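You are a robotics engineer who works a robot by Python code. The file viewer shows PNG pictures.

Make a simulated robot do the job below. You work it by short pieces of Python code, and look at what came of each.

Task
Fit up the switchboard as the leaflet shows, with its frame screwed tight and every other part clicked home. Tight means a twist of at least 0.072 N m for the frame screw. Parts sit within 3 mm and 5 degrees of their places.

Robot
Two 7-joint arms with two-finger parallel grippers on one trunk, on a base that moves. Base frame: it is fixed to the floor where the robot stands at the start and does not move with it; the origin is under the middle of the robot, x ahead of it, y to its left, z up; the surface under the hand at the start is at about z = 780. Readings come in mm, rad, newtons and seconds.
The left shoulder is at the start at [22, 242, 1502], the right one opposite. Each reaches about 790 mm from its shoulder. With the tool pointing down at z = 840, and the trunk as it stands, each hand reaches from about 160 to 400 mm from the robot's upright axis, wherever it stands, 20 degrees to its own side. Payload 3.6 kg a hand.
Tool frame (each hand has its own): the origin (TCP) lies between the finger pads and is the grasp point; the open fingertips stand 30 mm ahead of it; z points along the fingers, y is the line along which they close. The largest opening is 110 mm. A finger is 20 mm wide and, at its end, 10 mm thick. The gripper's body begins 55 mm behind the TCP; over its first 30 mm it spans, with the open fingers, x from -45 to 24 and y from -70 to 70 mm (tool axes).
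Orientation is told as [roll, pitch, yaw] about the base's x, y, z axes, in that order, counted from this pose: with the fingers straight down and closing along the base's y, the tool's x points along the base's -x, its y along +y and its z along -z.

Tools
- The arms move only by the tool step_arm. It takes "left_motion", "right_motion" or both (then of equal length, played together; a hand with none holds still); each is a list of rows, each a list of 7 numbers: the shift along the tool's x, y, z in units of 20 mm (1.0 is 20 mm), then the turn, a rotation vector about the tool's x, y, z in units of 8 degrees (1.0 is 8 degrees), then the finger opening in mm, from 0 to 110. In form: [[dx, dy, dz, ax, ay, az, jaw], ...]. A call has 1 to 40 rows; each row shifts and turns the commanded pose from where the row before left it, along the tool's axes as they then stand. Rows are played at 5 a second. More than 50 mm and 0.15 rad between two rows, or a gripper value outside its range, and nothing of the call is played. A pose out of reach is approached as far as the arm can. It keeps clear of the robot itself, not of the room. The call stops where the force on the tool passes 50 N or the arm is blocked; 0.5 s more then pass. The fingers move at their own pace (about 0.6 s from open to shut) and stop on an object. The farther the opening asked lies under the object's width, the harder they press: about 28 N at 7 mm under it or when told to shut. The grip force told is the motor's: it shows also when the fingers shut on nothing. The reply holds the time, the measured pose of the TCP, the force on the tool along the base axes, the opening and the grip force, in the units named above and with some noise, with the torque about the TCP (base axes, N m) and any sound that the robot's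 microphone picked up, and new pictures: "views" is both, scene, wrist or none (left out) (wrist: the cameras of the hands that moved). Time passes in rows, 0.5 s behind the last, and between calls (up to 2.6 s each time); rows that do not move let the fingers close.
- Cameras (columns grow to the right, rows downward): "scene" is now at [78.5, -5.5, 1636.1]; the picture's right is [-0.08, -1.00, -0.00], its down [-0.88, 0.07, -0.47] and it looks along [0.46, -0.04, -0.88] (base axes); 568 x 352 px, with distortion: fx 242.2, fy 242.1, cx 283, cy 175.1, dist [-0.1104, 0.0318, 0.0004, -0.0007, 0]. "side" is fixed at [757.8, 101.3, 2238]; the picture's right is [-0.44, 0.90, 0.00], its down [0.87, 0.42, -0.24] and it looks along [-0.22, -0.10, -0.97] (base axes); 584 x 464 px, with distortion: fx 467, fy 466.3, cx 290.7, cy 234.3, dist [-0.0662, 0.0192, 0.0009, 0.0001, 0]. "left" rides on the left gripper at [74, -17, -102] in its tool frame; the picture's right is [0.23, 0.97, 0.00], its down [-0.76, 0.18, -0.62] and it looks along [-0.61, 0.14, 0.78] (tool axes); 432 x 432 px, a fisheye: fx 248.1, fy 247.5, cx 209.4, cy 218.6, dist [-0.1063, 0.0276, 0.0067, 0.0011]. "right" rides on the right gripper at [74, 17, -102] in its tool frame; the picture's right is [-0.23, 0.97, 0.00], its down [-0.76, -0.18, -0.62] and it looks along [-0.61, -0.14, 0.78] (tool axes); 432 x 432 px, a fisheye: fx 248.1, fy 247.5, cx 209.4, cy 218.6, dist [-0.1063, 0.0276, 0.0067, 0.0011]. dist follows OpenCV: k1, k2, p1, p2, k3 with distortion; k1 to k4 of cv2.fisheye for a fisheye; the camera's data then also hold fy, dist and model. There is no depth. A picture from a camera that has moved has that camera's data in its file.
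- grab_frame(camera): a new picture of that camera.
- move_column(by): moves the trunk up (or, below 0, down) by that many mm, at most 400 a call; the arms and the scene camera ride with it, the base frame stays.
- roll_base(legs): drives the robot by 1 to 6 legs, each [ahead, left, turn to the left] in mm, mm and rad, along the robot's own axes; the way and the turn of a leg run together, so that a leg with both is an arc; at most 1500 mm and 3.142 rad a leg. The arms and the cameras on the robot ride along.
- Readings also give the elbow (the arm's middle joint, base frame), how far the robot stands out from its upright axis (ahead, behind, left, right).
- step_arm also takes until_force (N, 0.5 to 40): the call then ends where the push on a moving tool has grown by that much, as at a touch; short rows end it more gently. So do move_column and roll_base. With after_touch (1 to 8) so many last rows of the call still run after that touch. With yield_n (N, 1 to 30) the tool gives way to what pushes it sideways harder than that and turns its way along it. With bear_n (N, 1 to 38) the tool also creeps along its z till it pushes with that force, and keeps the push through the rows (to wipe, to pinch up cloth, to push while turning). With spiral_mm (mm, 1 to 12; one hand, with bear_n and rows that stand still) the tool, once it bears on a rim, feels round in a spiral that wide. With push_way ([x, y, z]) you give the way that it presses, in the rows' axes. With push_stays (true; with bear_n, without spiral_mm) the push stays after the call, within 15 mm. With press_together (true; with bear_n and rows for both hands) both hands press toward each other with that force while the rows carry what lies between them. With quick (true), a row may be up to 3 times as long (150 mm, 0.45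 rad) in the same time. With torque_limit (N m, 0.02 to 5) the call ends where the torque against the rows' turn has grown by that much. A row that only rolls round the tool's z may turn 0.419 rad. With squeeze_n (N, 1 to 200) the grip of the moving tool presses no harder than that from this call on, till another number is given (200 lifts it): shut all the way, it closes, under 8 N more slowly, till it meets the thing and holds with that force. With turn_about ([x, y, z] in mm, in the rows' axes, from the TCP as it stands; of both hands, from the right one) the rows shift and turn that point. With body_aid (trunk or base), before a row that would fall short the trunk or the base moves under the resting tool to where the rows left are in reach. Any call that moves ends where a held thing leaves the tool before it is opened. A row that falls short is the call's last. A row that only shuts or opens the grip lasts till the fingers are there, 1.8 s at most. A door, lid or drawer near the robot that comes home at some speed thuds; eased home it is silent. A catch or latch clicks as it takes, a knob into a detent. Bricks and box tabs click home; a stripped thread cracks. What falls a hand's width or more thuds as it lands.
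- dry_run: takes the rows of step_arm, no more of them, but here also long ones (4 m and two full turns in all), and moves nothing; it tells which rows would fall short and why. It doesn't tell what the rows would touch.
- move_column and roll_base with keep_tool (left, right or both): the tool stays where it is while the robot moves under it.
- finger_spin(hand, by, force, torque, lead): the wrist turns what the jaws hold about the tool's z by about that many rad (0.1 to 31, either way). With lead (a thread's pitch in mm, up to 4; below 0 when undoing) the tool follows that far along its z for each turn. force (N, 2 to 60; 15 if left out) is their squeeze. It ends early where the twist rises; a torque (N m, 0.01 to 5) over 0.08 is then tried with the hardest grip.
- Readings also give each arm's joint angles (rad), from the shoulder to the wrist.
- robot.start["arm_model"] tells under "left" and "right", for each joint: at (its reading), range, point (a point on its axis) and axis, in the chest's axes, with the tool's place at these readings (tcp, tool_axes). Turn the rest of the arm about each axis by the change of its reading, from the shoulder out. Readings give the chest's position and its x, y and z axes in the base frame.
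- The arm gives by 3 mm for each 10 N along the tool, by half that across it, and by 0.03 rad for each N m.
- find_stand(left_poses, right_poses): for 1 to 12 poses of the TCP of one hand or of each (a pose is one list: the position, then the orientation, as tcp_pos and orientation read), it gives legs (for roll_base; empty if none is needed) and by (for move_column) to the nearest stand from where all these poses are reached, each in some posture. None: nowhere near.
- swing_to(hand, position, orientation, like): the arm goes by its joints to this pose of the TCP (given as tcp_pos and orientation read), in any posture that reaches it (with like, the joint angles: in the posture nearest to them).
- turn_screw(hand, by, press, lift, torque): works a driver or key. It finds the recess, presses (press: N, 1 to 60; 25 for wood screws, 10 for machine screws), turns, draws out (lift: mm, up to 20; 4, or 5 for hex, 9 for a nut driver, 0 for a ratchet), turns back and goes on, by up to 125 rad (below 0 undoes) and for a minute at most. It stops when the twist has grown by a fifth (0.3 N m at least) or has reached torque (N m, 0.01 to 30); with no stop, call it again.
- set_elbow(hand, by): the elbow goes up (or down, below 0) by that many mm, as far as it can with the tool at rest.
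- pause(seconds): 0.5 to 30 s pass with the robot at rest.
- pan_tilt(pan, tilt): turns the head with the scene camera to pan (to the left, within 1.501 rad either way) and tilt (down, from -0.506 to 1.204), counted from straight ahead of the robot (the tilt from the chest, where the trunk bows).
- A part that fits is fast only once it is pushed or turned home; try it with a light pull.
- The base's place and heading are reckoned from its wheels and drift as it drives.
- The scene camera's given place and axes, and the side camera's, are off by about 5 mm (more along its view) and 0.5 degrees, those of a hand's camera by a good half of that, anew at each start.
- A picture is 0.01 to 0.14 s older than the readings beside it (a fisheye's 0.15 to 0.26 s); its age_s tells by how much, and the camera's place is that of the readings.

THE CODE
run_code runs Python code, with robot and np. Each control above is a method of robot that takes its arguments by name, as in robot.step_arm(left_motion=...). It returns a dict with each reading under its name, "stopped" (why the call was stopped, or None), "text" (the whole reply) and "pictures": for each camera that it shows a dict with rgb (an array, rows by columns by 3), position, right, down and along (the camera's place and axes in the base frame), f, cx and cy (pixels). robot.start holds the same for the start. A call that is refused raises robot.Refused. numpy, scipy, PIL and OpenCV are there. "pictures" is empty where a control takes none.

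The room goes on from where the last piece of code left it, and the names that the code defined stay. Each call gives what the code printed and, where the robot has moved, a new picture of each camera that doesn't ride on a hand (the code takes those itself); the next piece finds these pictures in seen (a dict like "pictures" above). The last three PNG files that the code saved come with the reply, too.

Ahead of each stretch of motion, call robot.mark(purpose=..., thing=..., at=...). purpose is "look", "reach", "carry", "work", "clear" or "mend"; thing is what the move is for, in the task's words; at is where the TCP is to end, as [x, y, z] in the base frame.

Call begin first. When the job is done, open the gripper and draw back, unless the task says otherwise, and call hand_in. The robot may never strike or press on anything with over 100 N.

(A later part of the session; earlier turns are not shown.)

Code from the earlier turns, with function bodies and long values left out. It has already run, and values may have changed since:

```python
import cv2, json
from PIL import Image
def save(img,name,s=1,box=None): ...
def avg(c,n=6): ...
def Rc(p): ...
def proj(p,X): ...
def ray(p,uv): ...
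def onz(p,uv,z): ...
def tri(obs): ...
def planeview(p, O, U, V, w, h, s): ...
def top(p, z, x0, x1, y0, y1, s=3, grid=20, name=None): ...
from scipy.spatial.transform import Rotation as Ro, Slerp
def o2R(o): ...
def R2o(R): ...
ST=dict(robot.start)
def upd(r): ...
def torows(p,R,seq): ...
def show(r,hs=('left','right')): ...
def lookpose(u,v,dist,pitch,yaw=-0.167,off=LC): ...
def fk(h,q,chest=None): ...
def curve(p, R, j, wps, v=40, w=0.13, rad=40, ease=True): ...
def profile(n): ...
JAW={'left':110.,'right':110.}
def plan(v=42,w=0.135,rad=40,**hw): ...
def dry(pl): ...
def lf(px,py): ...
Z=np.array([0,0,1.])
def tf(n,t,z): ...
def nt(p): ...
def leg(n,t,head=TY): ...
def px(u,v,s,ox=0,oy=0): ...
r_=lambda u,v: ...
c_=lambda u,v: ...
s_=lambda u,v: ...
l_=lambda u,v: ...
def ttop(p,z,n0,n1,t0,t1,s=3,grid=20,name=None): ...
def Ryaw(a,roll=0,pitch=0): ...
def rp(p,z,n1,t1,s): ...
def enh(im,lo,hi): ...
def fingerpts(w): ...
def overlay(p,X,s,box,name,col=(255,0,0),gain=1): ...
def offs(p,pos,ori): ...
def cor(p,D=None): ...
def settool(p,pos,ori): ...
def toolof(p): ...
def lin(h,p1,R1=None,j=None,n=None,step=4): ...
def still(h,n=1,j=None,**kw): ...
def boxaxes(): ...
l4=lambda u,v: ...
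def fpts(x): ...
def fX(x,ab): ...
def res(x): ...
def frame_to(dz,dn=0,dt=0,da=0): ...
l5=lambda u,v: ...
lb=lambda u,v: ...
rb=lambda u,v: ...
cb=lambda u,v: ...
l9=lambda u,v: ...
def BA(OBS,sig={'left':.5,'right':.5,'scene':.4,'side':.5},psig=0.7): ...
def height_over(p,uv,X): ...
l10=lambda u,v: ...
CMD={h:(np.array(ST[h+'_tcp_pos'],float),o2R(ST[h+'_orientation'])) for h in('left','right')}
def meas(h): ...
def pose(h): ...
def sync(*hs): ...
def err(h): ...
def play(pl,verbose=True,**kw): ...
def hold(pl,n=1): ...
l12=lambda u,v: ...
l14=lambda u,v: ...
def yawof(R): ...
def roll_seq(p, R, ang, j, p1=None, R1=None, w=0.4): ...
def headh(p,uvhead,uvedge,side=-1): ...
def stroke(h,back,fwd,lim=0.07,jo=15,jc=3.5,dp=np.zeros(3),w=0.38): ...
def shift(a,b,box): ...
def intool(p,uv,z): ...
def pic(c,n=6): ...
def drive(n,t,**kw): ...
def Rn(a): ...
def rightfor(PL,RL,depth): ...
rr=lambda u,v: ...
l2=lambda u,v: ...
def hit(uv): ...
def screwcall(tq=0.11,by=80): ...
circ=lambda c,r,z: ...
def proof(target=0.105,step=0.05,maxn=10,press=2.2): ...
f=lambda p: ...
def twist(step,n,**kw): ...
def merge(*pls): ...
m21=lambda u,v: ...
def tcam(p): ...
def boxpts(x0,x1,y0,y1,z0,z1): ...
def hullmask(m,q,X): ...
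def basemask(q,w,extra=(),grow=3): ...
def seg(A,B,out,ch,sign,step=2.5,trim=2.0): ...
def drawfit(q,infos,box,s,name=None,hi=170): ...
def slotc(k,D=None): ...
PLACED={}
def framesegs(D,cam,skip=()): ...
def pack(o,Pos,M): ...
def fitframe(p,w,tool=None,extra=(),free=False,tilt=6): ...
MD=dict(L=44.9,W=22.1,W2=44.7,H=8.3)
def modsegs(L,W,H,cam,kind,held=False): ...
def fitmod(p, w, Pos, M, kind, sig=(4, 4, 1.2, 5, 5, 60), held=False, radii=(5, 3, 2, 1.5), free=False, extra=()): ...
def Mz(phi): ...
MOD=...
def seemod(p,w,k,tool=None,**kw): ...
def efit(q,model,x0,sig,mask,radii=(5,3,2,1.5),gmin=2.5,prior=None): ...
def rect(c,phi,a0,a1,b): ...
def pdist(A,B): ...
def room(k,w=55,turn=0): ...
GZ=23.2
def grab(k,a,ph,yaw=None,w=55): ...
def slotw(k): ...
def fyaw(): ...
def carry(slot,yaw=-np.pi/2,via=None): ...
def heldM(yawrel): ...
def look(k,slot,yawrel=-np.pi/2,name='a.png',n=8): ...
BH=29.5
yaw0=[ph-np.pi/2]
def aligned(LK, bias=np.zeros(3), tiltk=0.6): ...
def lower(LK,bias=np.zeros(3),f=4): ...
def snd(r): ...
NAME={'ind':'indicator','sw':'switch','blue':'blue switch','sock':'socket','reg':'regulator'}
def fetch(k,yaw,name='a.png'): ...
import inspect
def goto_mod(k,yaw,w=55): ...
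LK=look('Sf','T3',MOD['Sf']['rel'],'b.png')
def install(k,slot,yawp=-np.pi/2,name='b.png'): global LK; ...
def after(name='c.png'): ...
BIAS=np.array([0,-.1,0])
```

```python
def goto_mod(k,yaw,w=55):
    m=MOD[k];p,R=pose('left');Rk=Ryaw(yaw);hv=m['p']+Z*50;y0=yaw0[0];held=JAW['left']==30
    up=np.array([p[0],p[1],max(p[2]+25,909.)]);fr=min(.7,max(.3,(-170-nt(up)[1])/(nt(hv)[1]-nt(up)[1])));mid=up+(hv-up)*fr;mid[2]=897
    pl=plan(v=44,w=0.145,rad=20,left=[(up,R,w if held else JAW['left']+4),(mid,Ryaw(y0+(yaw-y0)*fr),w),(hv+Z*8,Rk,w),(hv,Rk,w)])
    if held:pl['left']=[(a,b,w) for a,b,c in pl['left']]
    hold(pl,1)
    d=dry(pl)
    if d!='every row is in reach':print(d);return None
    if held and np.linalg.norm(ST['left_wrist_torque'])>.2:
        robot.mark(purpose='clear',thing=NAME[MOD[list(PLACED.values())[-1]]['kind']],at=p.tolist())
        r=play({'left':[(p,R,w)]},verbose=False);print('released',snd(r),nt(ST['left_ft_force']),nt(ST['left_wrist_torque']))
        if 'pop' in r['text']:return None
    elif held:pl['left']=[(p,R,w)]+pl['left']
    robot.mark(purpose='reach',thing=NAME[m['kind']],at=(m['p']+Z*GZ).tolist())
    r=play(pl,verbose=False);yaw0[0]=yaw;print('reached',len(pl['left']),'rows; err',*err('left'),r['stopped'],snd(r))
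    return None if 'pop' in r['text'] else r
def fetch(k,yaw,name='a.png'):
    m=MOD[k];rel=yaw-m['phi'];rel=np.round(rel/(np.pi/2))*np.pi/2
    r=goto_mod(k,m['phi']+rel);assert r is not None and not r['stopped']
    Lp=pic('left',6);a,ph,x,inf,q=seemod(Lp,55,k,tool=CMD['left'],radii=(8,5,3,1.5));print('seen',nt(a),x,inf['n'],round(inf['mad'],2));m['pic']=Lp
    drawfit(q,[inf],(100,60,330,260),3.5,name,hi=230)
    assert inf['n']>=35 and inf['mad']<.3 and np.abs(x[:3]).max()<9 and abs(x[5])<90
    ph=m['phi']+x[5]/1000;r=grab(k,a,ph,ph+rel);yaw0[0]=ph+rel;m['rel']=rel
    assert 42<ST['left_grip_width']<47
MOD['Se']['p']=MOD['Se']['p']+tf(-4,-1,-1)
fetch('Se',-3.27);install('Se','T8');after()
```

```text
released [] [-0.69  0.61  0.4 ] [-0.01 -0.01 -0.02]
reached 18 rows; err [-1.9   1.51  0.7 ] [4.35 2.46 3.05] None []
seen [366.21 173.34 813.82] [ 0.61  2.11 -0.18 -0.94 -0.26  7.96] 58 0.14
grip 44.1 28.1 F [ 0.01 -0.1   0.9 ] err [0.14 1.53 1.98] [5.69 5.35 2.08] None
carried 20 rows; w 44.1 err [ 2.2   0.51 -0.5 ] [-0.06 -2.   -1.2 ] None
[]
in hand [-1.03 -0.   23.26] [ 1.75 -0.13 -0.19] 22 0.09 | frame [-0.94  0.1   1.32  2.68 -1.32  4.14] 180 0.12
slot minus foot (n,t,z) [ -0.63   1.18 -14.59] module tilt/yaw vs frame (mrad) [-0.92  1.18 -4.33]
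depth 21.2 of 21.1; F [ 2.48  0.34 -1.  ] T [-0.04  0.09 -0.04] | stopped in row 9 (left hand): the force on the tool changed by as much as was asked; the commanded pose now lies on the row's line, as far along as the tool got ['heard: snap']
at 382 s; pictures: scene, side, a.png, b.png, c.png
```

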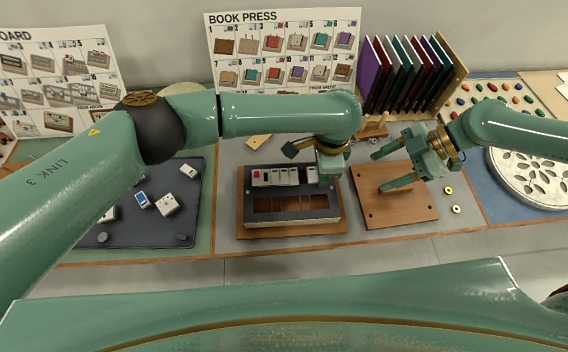

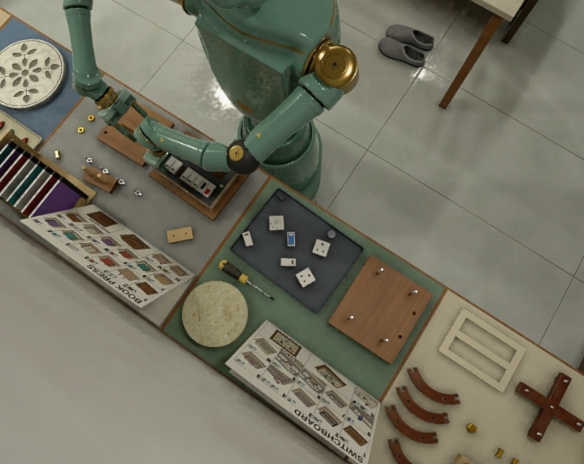

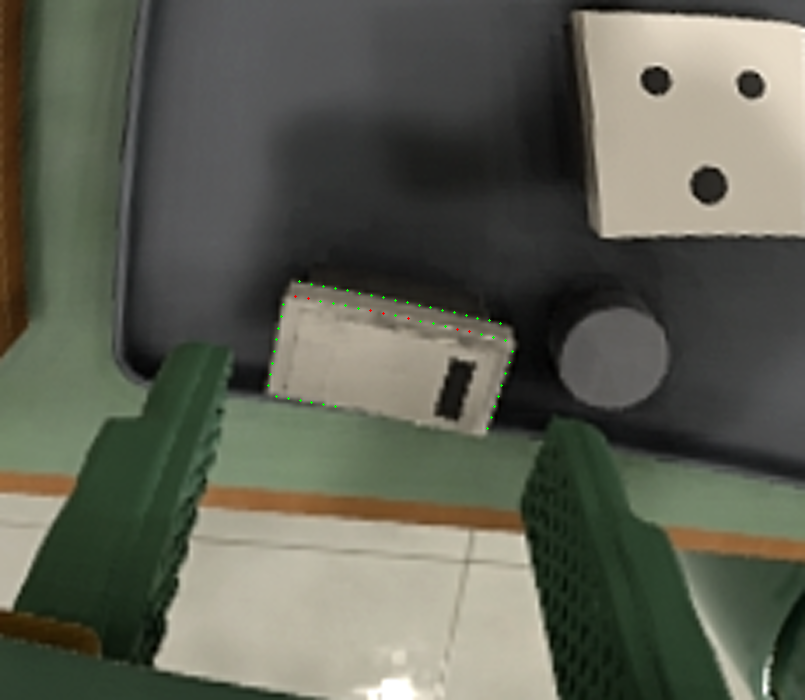

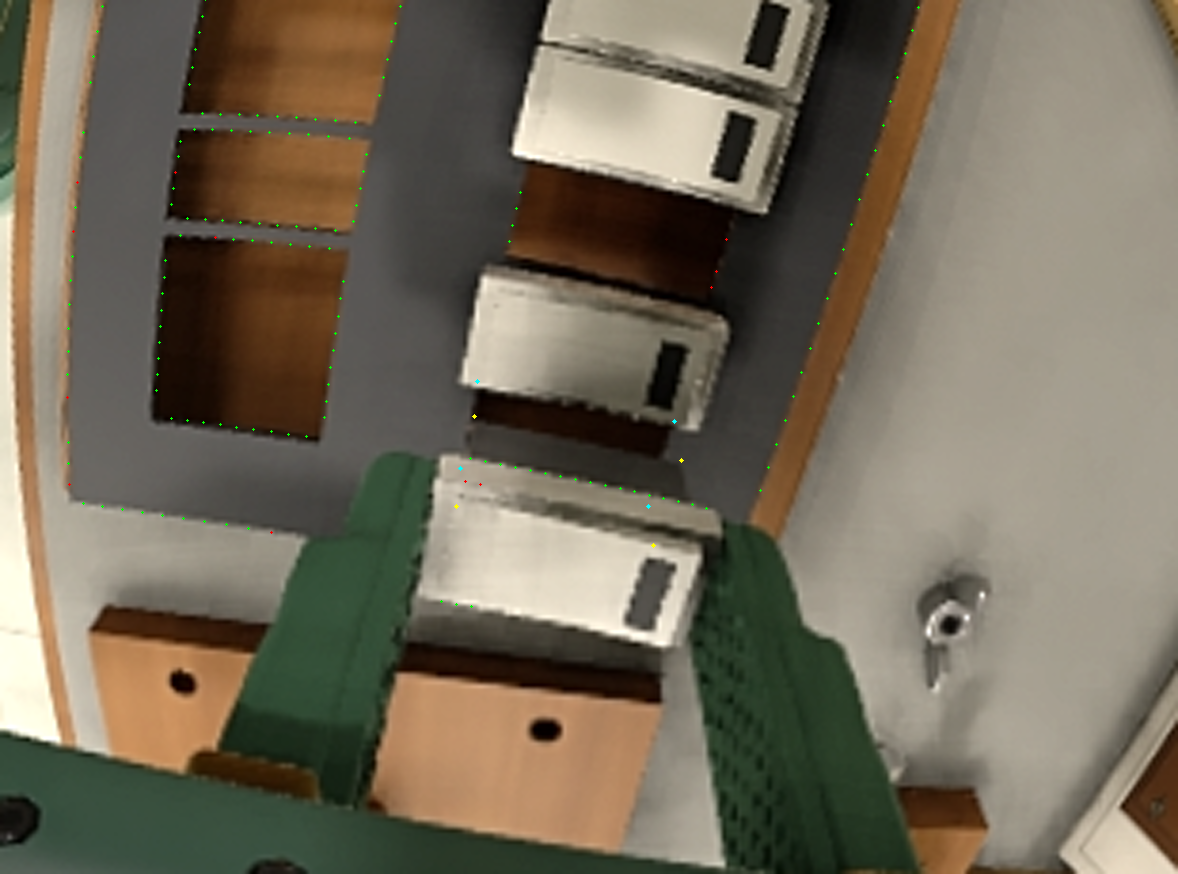

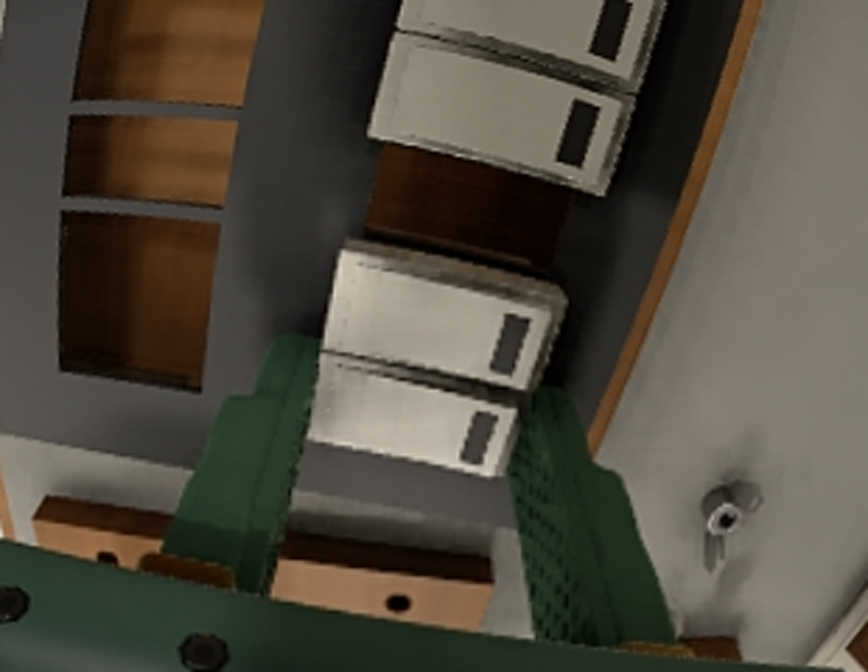

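```python
def testpick(k,yaw):
    m=MOD[k];p,R=pose('left');Rk=Ryaw(yaw);hv=m['p']+Z*50;y0=yaw0[0]
    up=np.array([p[0],p[1],909.]);fr=.5;mid=up+(hv-up)*fr;mid[2]=897
    pl=plan(v=44,w=0.145,rad=20,left=[(up,R,55),(mid,Ryaw(y0+(yaw-y0)*fr),55),(hv,Rk,55),(m['p']+Z*GZ,Rk,55)])
    return len(pl['left']),dry(pl)[:300]
for k,y in[('BLUE',-4.09),('BLUE',-4.2),('K1',1.1),('K1',-0.47),('K1',-2.04),('K1',-3.61),('K2',-2.91),('K2',-1.34),('K2',-4.48),('Sa',.56),('Sa',-2.58),('Sb',-3.84)]:
    print(k,y,*testpick(k,y))
print(robot.start['arm_model']['left'] if False else [j['range'] for j in robot.start['arm_model']['left']['joints']] if 'joints' in robot.start['arm_model']['left'] else robot.start['arm_model']['left'].keys())
print(ST['left_joint angles'])
```

```text
BLUE -4.09 21 every row is in reach
BLUE -4.2 21 every row is in reach
K1 1.1 22 every row is in reach
K1 -0.47 16 every row is in reach
K1 -2.04 16 every row is in reach
K1 -3.61 18 every row is in reach
K2 -2.91 16 every row is in reach
K2 -1.34 16 every row is in reach
K2 -4.48 23 left hand would fall short: row 21, 22, 23 (row 21: joint 6, 7 at its end (1 is at the shoulder); short by 27.0 mm and 0.14 rad; another posture of the arm reaches the last pose; with body_aid the robot looks for a place from which the rows are in reach)
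Sa 0.56 18 every row is in reach
Sa -2.58 15 every row is in reach
Sb -3.84 19 every row is in reach
dict_keys(['at', 'range', 'point', 'axis', 'slides', 'tcp', 'tool_axes'])
[1.321, -0.206, -1.724, 1.175, 1.768, -1.639, 0.333]
at 382 s; pictures: scene, side
```

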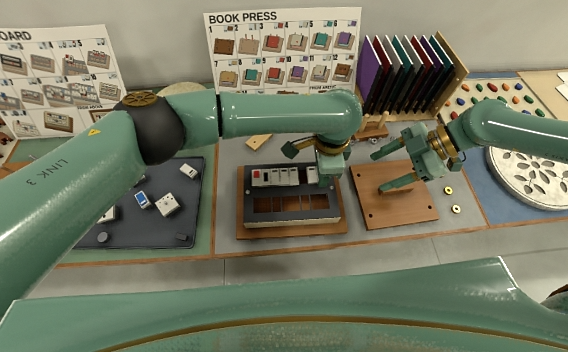

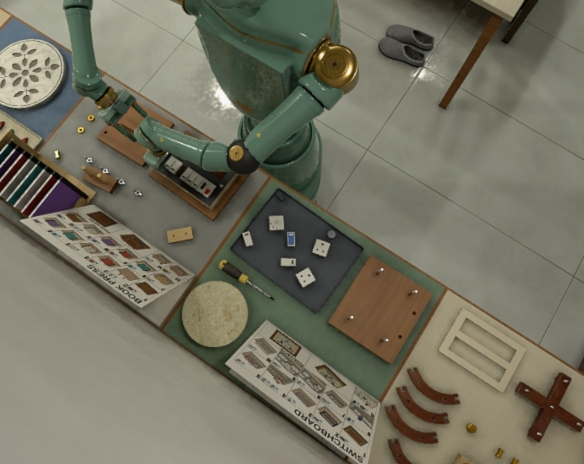

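```python
fetch('BLUE',-4.09);install('BLUE','T6');after()
```

```text
reached 22 rows; err [-0.94 -0.27  1.4 ] [ 1.39 -0.24 -2.64] None []
seen [455.12  28.21 813.69] [ 0.32  1.36 -1.31 -0.47  0.2   5.73] 57 0.16
grip 44.0 28.4 F [-1.1  -0.05 -0.9 ] err [-0.79  1.22  2.81] [-0.58  0.81 -2.37] None
carried 23 rows; w 44.0 err [-1.58  1.32  1.  ] [-1.03 -0.97 -6.2 ] None
[]
in hand [-1.03 -0.   23.2 ] [ 2.   -0.19 -0.38] 20 0.18 | frame [ 1.2  -0.36  0.47  2.68 -2.67  6.86] 206 0.12
slot minus foot (n,t,z) [  1.39   0.8  -15.34] module tilt/yaw vs frame (mrad) [-0.68  2.47 -7.24]
depth 22.0 of 21.1; F [-1.37  0.42  2.3 ] T [-0.05  0.    0.02] | stopped in row 9 (left hand): the force on the tool changed by as much as was asked; the commanded pose now lies on the row's line, as far along as the tool got ['heard: snap']
at 397 s; pictures: scene, side, a.png, b.png, c.png
```

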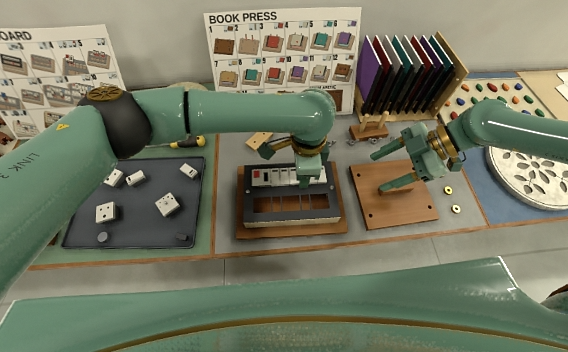

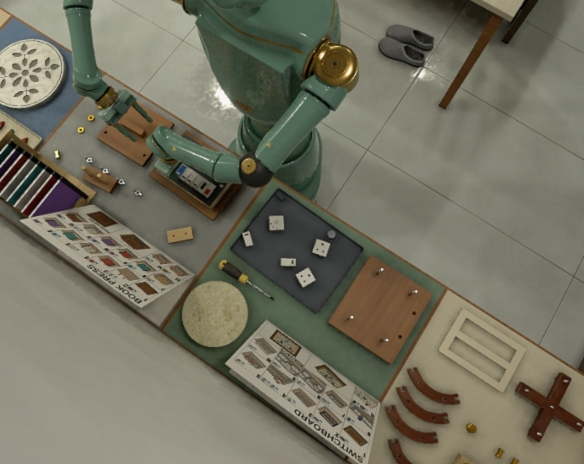

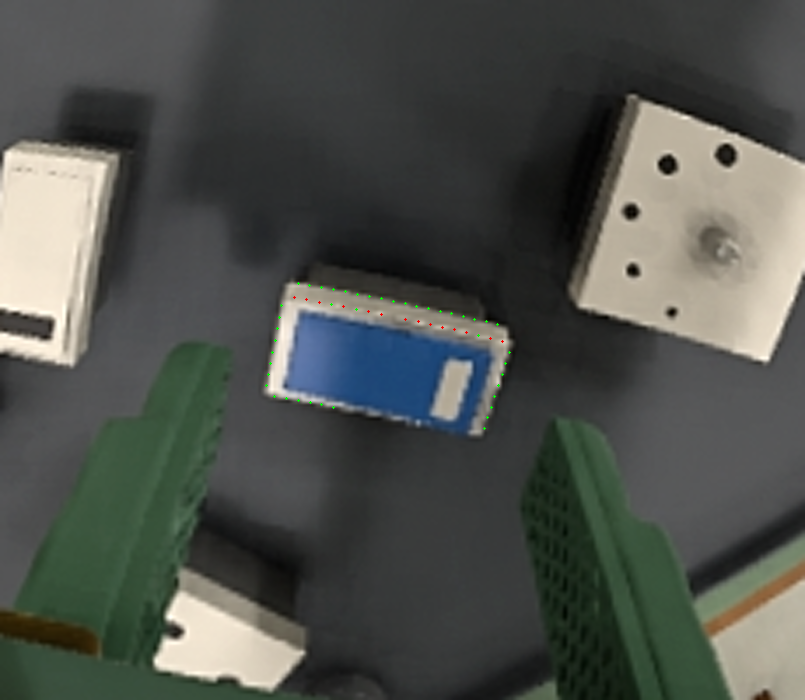

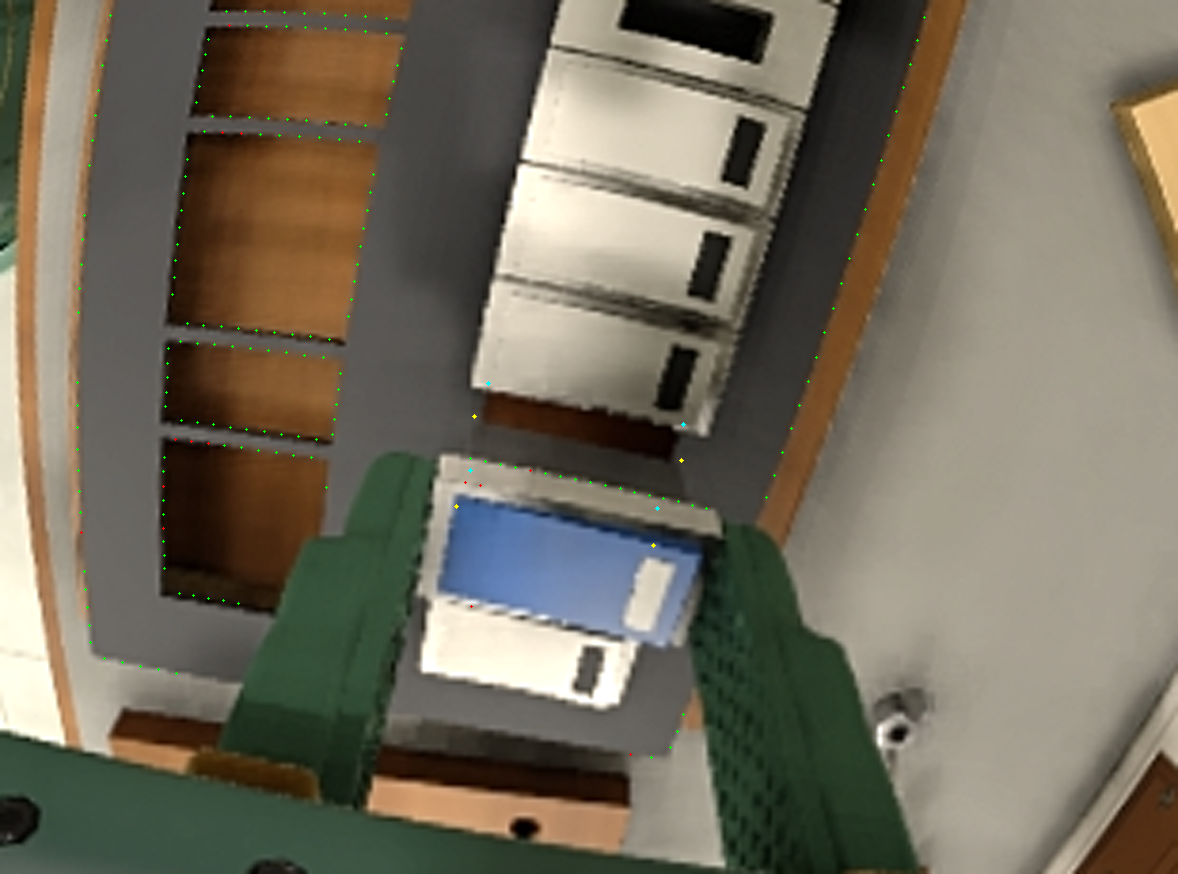

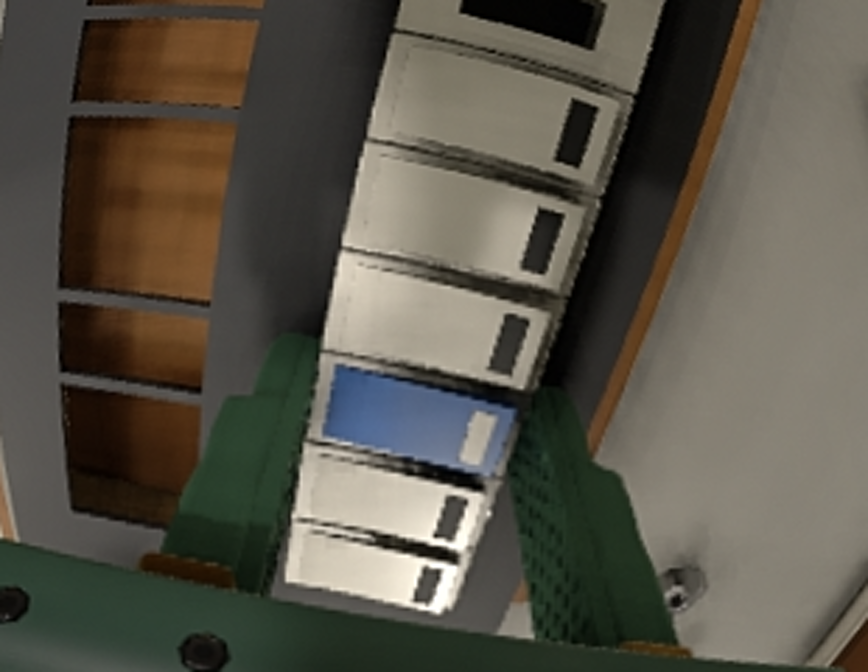

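```python
def look(k,slot,yawrel=-np.pi/2,name='a.png',n=8):
    p=pic('left',n);w=ST['left_grip_width'];kind=MOD[k]['kind'];dbl=kind in('sock','reg');W=MD['W2'] if dbl else MD['W'];M0=heldM(yawrel)
    side=abs(np.cos(yawrel))>.5
    (a,b),x,i1,q=fitmod(p,w,np.array([0,0,GZ]),M0,kind,sig=(2,.4,.6,3,15,3) if side else(.4,2,.6,15,3,3),held=not dbl,radii=(4,2.5,1.5,1.2))
    ex=[boxpts(-22.5,22.5,-W/2,W/2,-8.4,5)@b.T+a,boxpts(-19.3,19.3,-W/2+1.4,W/2-1.4,-30,0)@b.T+a]
    if kind=='reg':ex.append(boxpts(-4,4,-4,4,0,14)@b.T+a)
    (fa_,fb_),xf,i2,q=fitframe(p,w,tool=CMD['left'],extra=ex)
    S=fa_+fb_@slotc(slot);B=a+b@[0,0,-BH];d=fb_.T@(S-B);rot=Ro.from_matrix(fb_.T@b).as_rotvec()*1000
    print('in hand',a,x[3:6],i1['n'],round(i1['mad'],2),'| frame',xf,i2['n'],round(i2['mad'],2));print('slot minus foot (n,t,z)',d,'module tilt/yaw vs frame (mrad)',rot)
    im=drawfit(q,[i1,i2],(60,40,370,270),3.8,None,hi=200)
    for X,col in[(boxpts(-19.4,19.4,-(W-2.5)/2,(W-2.5)/2,0,0)@fb_.T+S,(0,255,255)),(boxpts(-19,19,-(W-3.2)/2,(W-3.2)/2,0,0)@b.T+B,(255,255,0))]:
        for u,v in proj(q,X):cv2.circle(im,(int((u-60+.5)*3.8),int((v-40+.5)*3.8)),2,col,-1)
    if name:Image.fromarray(im).save(name)
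    return dict(p=p,a=a,b=b,fa=fa_,fb=fb_,d=d,rot=rot,S=S,B=B,xf=xf,i1=i1,i2=i2,cmd=CMD['left'])
print(room('K2',55,np.pi/2),room('K1',55,np.pi/2))
fetch('K2',-2.91);print(MOD['K2']['rel'])
robot.mark(purpose='carry',thing=NAME['sock'],at=(slotw('B1')+Z*31).tolist())
r=carry('B1',0.);print(snd(r))
LK=look('K2','B1',MOD['K2']['rel'],'b.png')
```

```text
[(54.3, 'Sa'), (77.0, 'K1')] [(7.4, 'Sa'), (72.9, 'Sa')]
reached 17 rows; err [-5.05  0.55  2.  ] [ 6.49 -5.64  6.48] None []
seen [427.97 123.06 811.94] [-0.59 -0.44 -3.06 -0.66  1.14  0.02] 87 0.1
grip 43.6 28.0 F [-0.45  0.34 -0.2 ] err [-1.94  1.09  2.26] [ 6.77 -2.49  7.46] None
-0.0
carried 25 rows; w 43.6 err [-2.96 -1.56 -1.6 ] [  4.73 -10.13   4.02] None
[]
in hand [-0.84  0.14 22.58] [ 0.96 -4.29 -1.74] 45 0.18 | frame [ 1.22 -0.75  0.21  0.33  5.78 -0.66] 202 0.13
slot minus foot (n,t,z) [  0.4   -0.91 -15.98] module tilt/yaw vs frame (mrad) [  0.64 -10.07  -1.07]
at 408 s; pictures: scene, side, a.png, b.png
```

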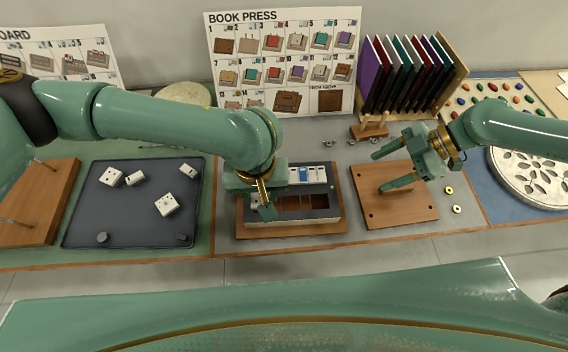

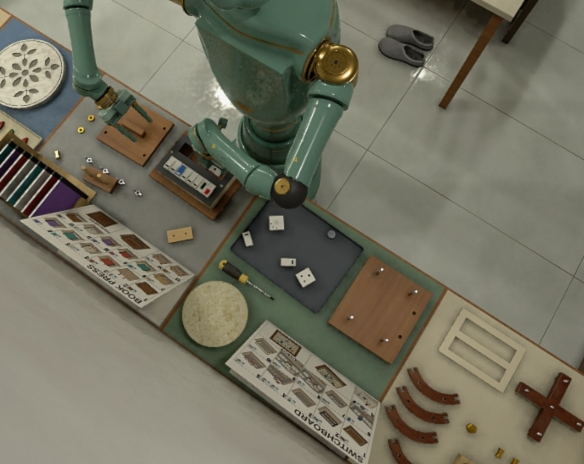

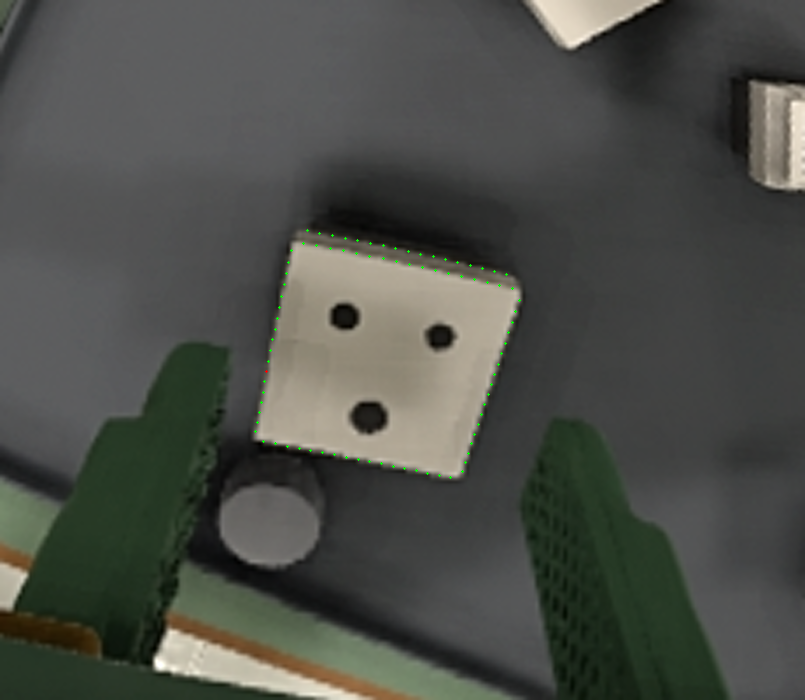

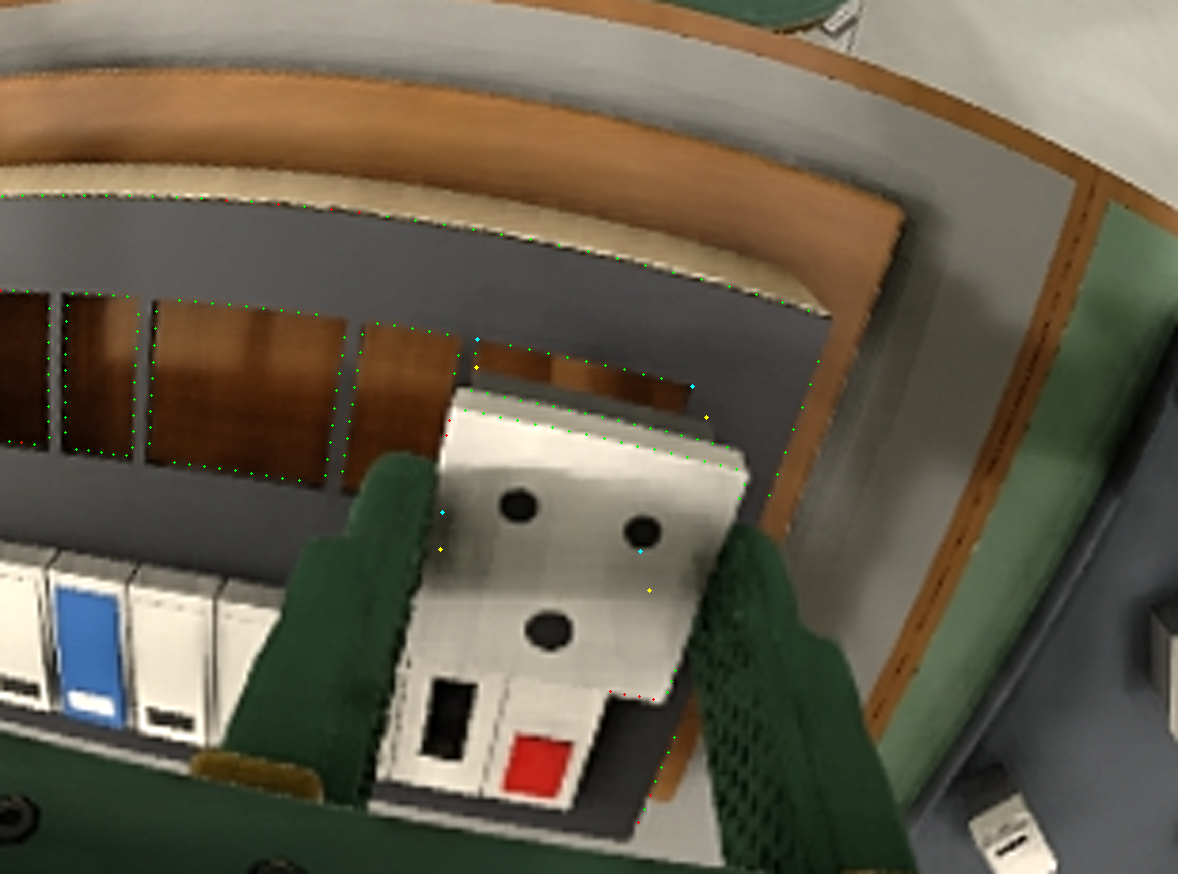

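```python
p=LK['p'];w=ST['left_grip_width']
for sig,free in[((2,.4,3,3,15,3),False),((2,1,3,10,25,6),False),((2,.4,3,3,15,3),True)]:
    (a,b),x,i1,q=fitmod(p,w,np.array([0,0,GZ]),heldM(0.),'sock',sig=sig,held=False,radii=(3,2,1.5,1.2),free=free)
    print(a,x,i1['n'],i1['mad'])
drawfit(q,[i1],(150,120,280,240),8,'a.png',hi=230)
for free in(False,True):
    a_,ph,x,inf,q_=seemod(MOD['K2']['pic'],55,'K2',tool=MOD['K2']['pic']['cmd'],radii=(8,5,3,1.5),sig=(4,4,5,5,5,60),free=free);print(nt(a_),x,inf['n'],inf['mad'])
save(enh(p['rgb'],0,230),'b.png',8,(150,120,280,240))
```

```text
[-0.25 -0.16 21.14] [ 0.25 -0.16  2.06  0.74 -4.06 -2.31] 45 0.17004453041044054
[-0.28 -0.2  21.22] [ 0.28 -0.2   1.98  3.89 -2.83 -4.7 ] 45 0.07996476127778293
[-0.83 -0.06 22.02] [ 0.83 -0.06  1.18  0.7   2.2  -2.1   1.01  1.01  0.99] 45 0.1682426452103691
[427.87 123.01 811.66] [-0.48 -0.41 -3.34 -0.19  0.2   0.82] 87 0.10950847036775388
[428.43 123.28 812.99] [-1.09 -0.55 -2.01 -0.08  0.35  0.39  0.99  0.99  1.  ] 87 0.10787667793652958
at 408 s; pictures: a.png, b.png
```

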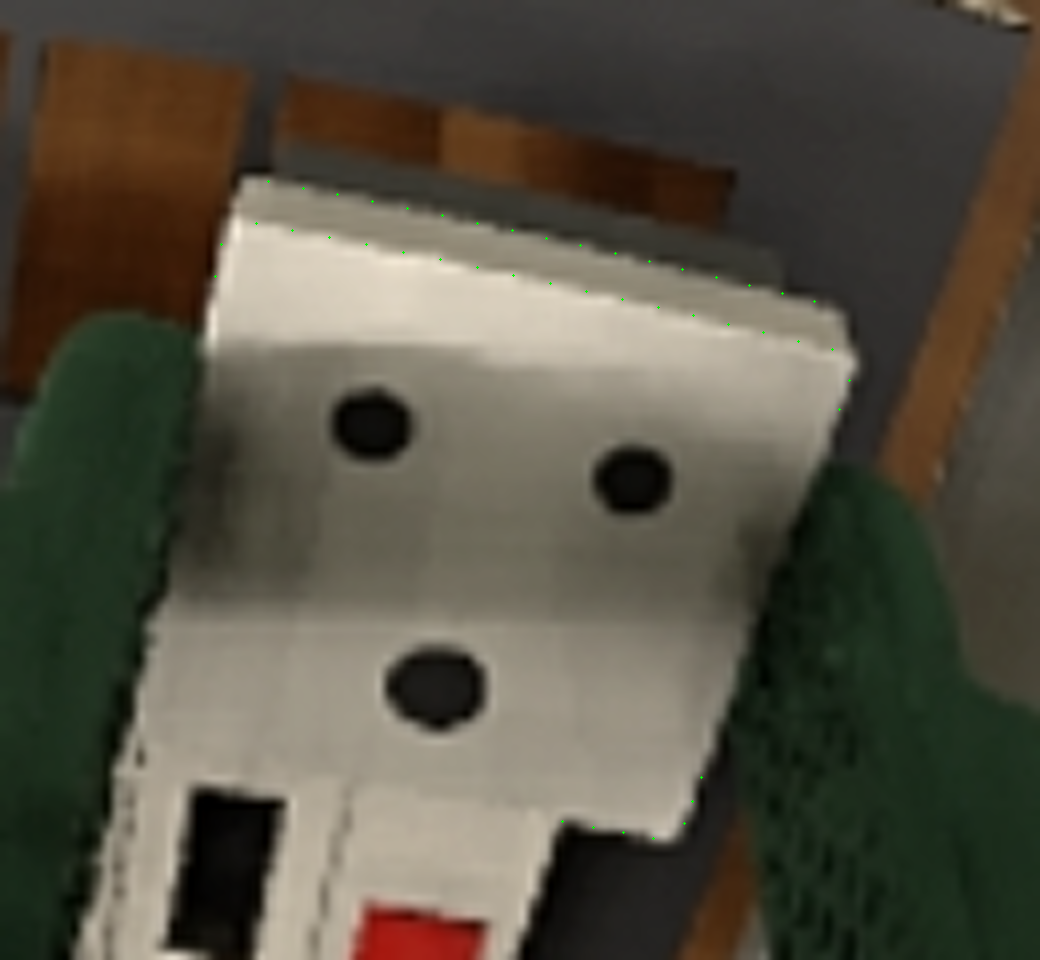

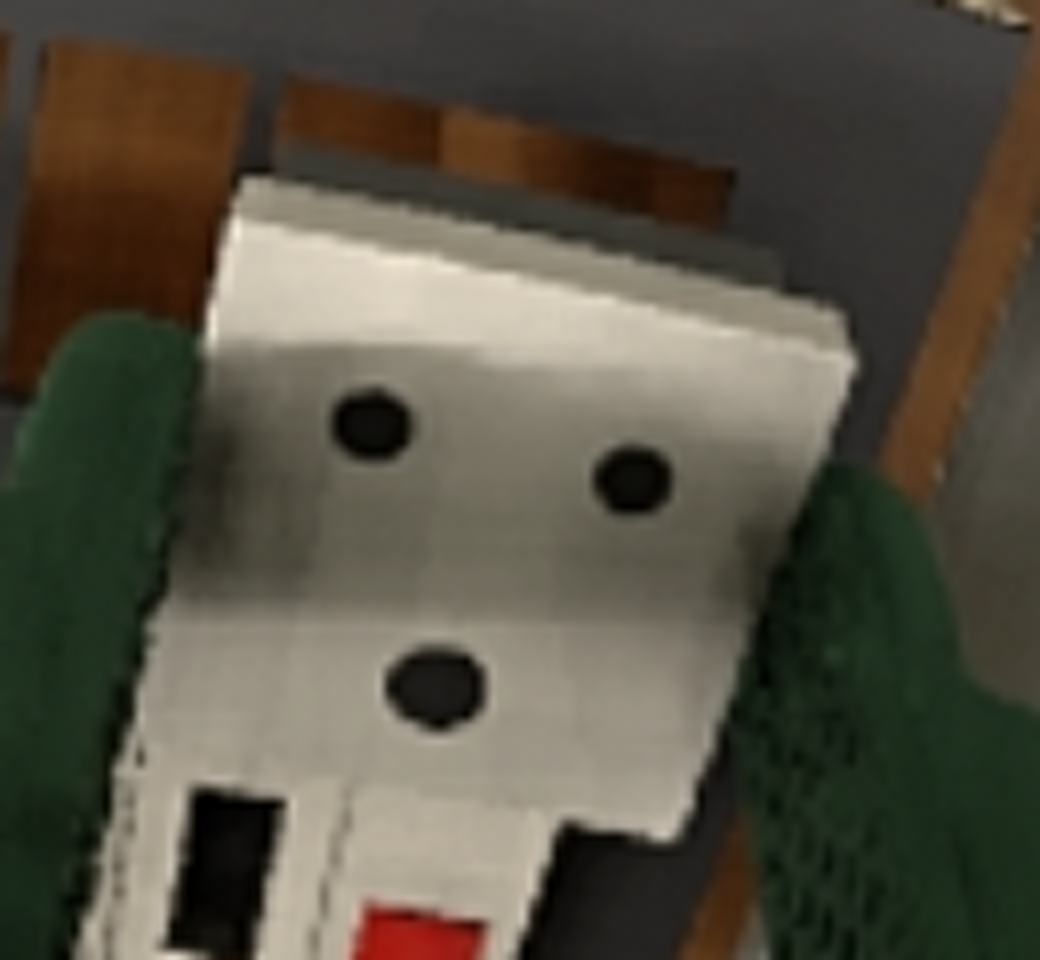

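```python
src=inspect.getsource(look).replace("sig=(2,.4,.6,3,15,3) if side else(.4,2,.6,15,3,3)","sig=(2,.4,2.5 if dbl else .6,3,15,3) if side else(.4,2,2.5 if dbl else .6,15,3,3)")
exec(src,globals());LOOKSRC=src
LK=look('K2','B1',MOD['K2']['rel'],'b.png')
robot.mark(purpose='work',thing=NAME['sock'],at=(slotw('B1')+Z*31).tolist())
dep,r=lower(LK,np.zeros(3))
if 'snap' in r['text']:PLACED['B1']='K2'
after()
```

```text
in hand [-0.26 -0.16 21.18] [ 0.73 -3.89 -2.09] 45 0.17 | frame [ 1.22 -0.76  0.21  0.55  5.52 -0.44] 201 0.13
slot minus foot (n,t,z) [  0.98  -0.62 -17.38] module tilt/yaw vs frame (mrad) [ 0.19 -9.41 -1.65]
depth 19.0 of 21.1; F [-0.17  1.99 -1.5 ] T [-0.23  0.11 -0.04] | stopped in row 10 (left hand): the force on the tool changed by as much as was asked; the commanded pose now lies on the row's line, as far along as the tool got ['heard: snap']
at 410 s; pictures: scene, side, b.png, c.png
```

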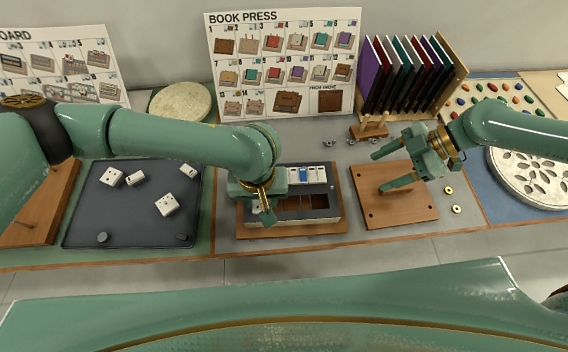

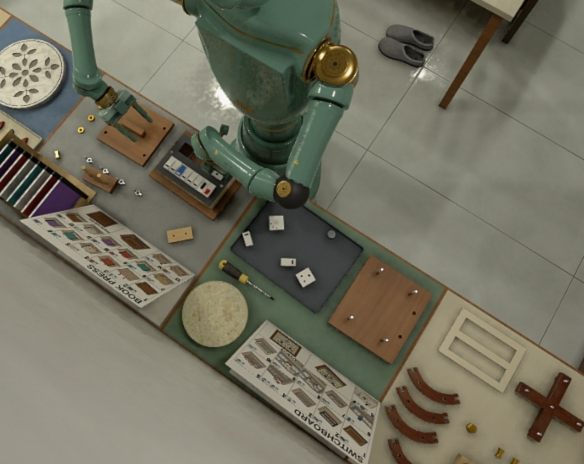

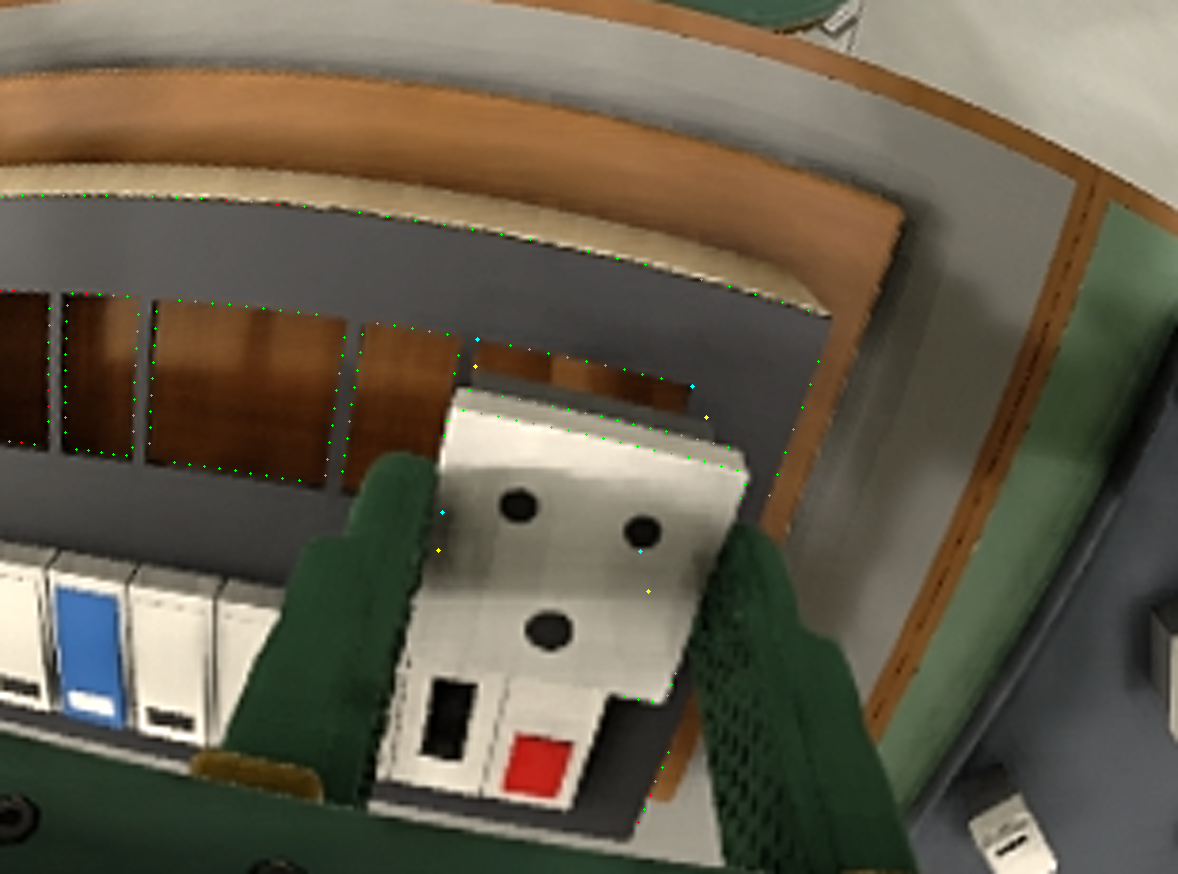

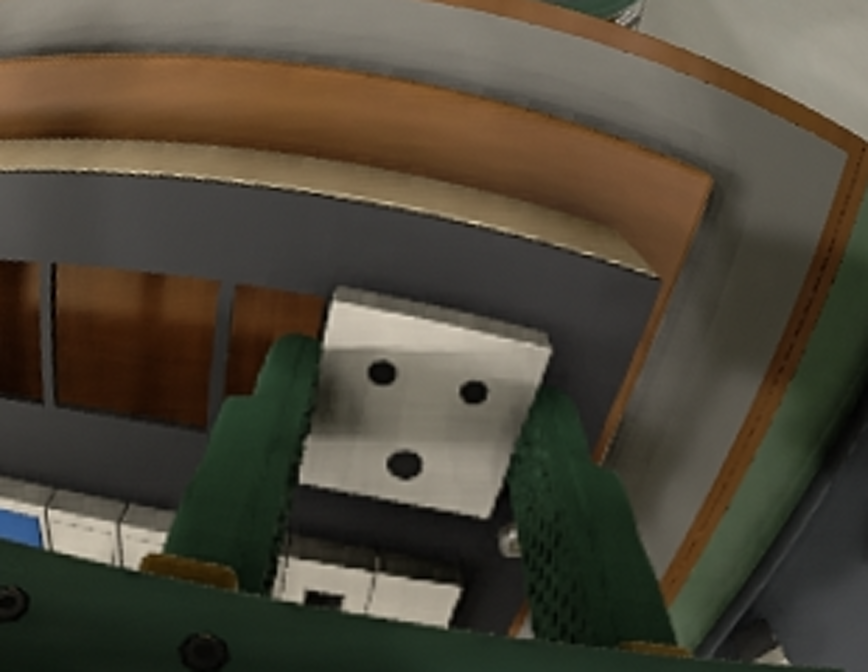

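```python
def fetch(k,yaw,name='a.png'):
    m=MOD[k];rel=yaw-m['phi'];rel=np.round(rel/(np.pi/2))*np.pi/2;m['p'][2]=814.
    r=goto_mod(k,m['phi']+rel);assert r is not None and not r['stopped']
    Lp=pic('left',6);a,ph,x,inf,q=seemod(Lp,55,k,tool=CMD['left'],radii=(8,5,3,1.5),sig=(4,4,.3 if m['kind'] in('sock','reg') else 1.2,5,5,60));print('seen',nt(a),x,inf['n'],round(inf['mad'],2));m['pic']=Lp
    drawfit(q,[inf],(100,60,330,260),3.5,name,hi=230)
    assert inf['n']>=35 and inf['mad']<.35 and np.abs(x[:3]).max()<9 and abs(x[5])<90
    a[2]=max(a[2],813.5)
    ph=m['phi']+x[5]/1000;r=grab(k,a,ph,ph+rel);yaw0[0]=ph+rel;m['rel']=rel
    assert 42<ST['left_grip_width']<47
BIAS=np.zeros(3)
fetch('K1',-0.47);print(MOD['K1']['rel'])
robot.mark(purpose='carry',thing=NAME['sock'],at=(slotw('B5')+Z*31).tolist())
r=carry('B5',-np.pi);print(snd(r))
LK=look('K1','B5',MOD['K1']['rel'],'b.png')
```

```text
released [] [-0.37  0.45 -0.2 ] [-0.    0.02 -0.01]
reached 14 rows; err [-2.44 -1.86  1.9 ] [ 4.02 -3.13  6.75] None []
seen [530.41 134.55 813.41] [ 2.79 -2.   -0.59  1.83 -3.31  6.98] 87 0.28
grip 43.4 27.7 F [-0.01  0.81 -0.9 ] err [-1.78 -0.39  1.8 ] [ 5.83 -4.    1.77] None
-3.141592653589793
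carried 24 rows; w 43.4 err [ 0.68 -2.33 -0.8 ] [-0.11 -4.    3.41] None
[]
in hand [-1.14  0.01 23.78] [0.43 6.79 0.66] 58 0.18 | frame [ 1.52  0.71  0.95 -3.89  2.79  4.34] 165 0.11
slot minus foot (n,t,z) [  3.19   0.6  -13.9 ] module tilt/yaw vs frame (mrad) [ 4.33  4.   -3.67]
at 421 s; pictures: scene, side, a.png, b.png
```

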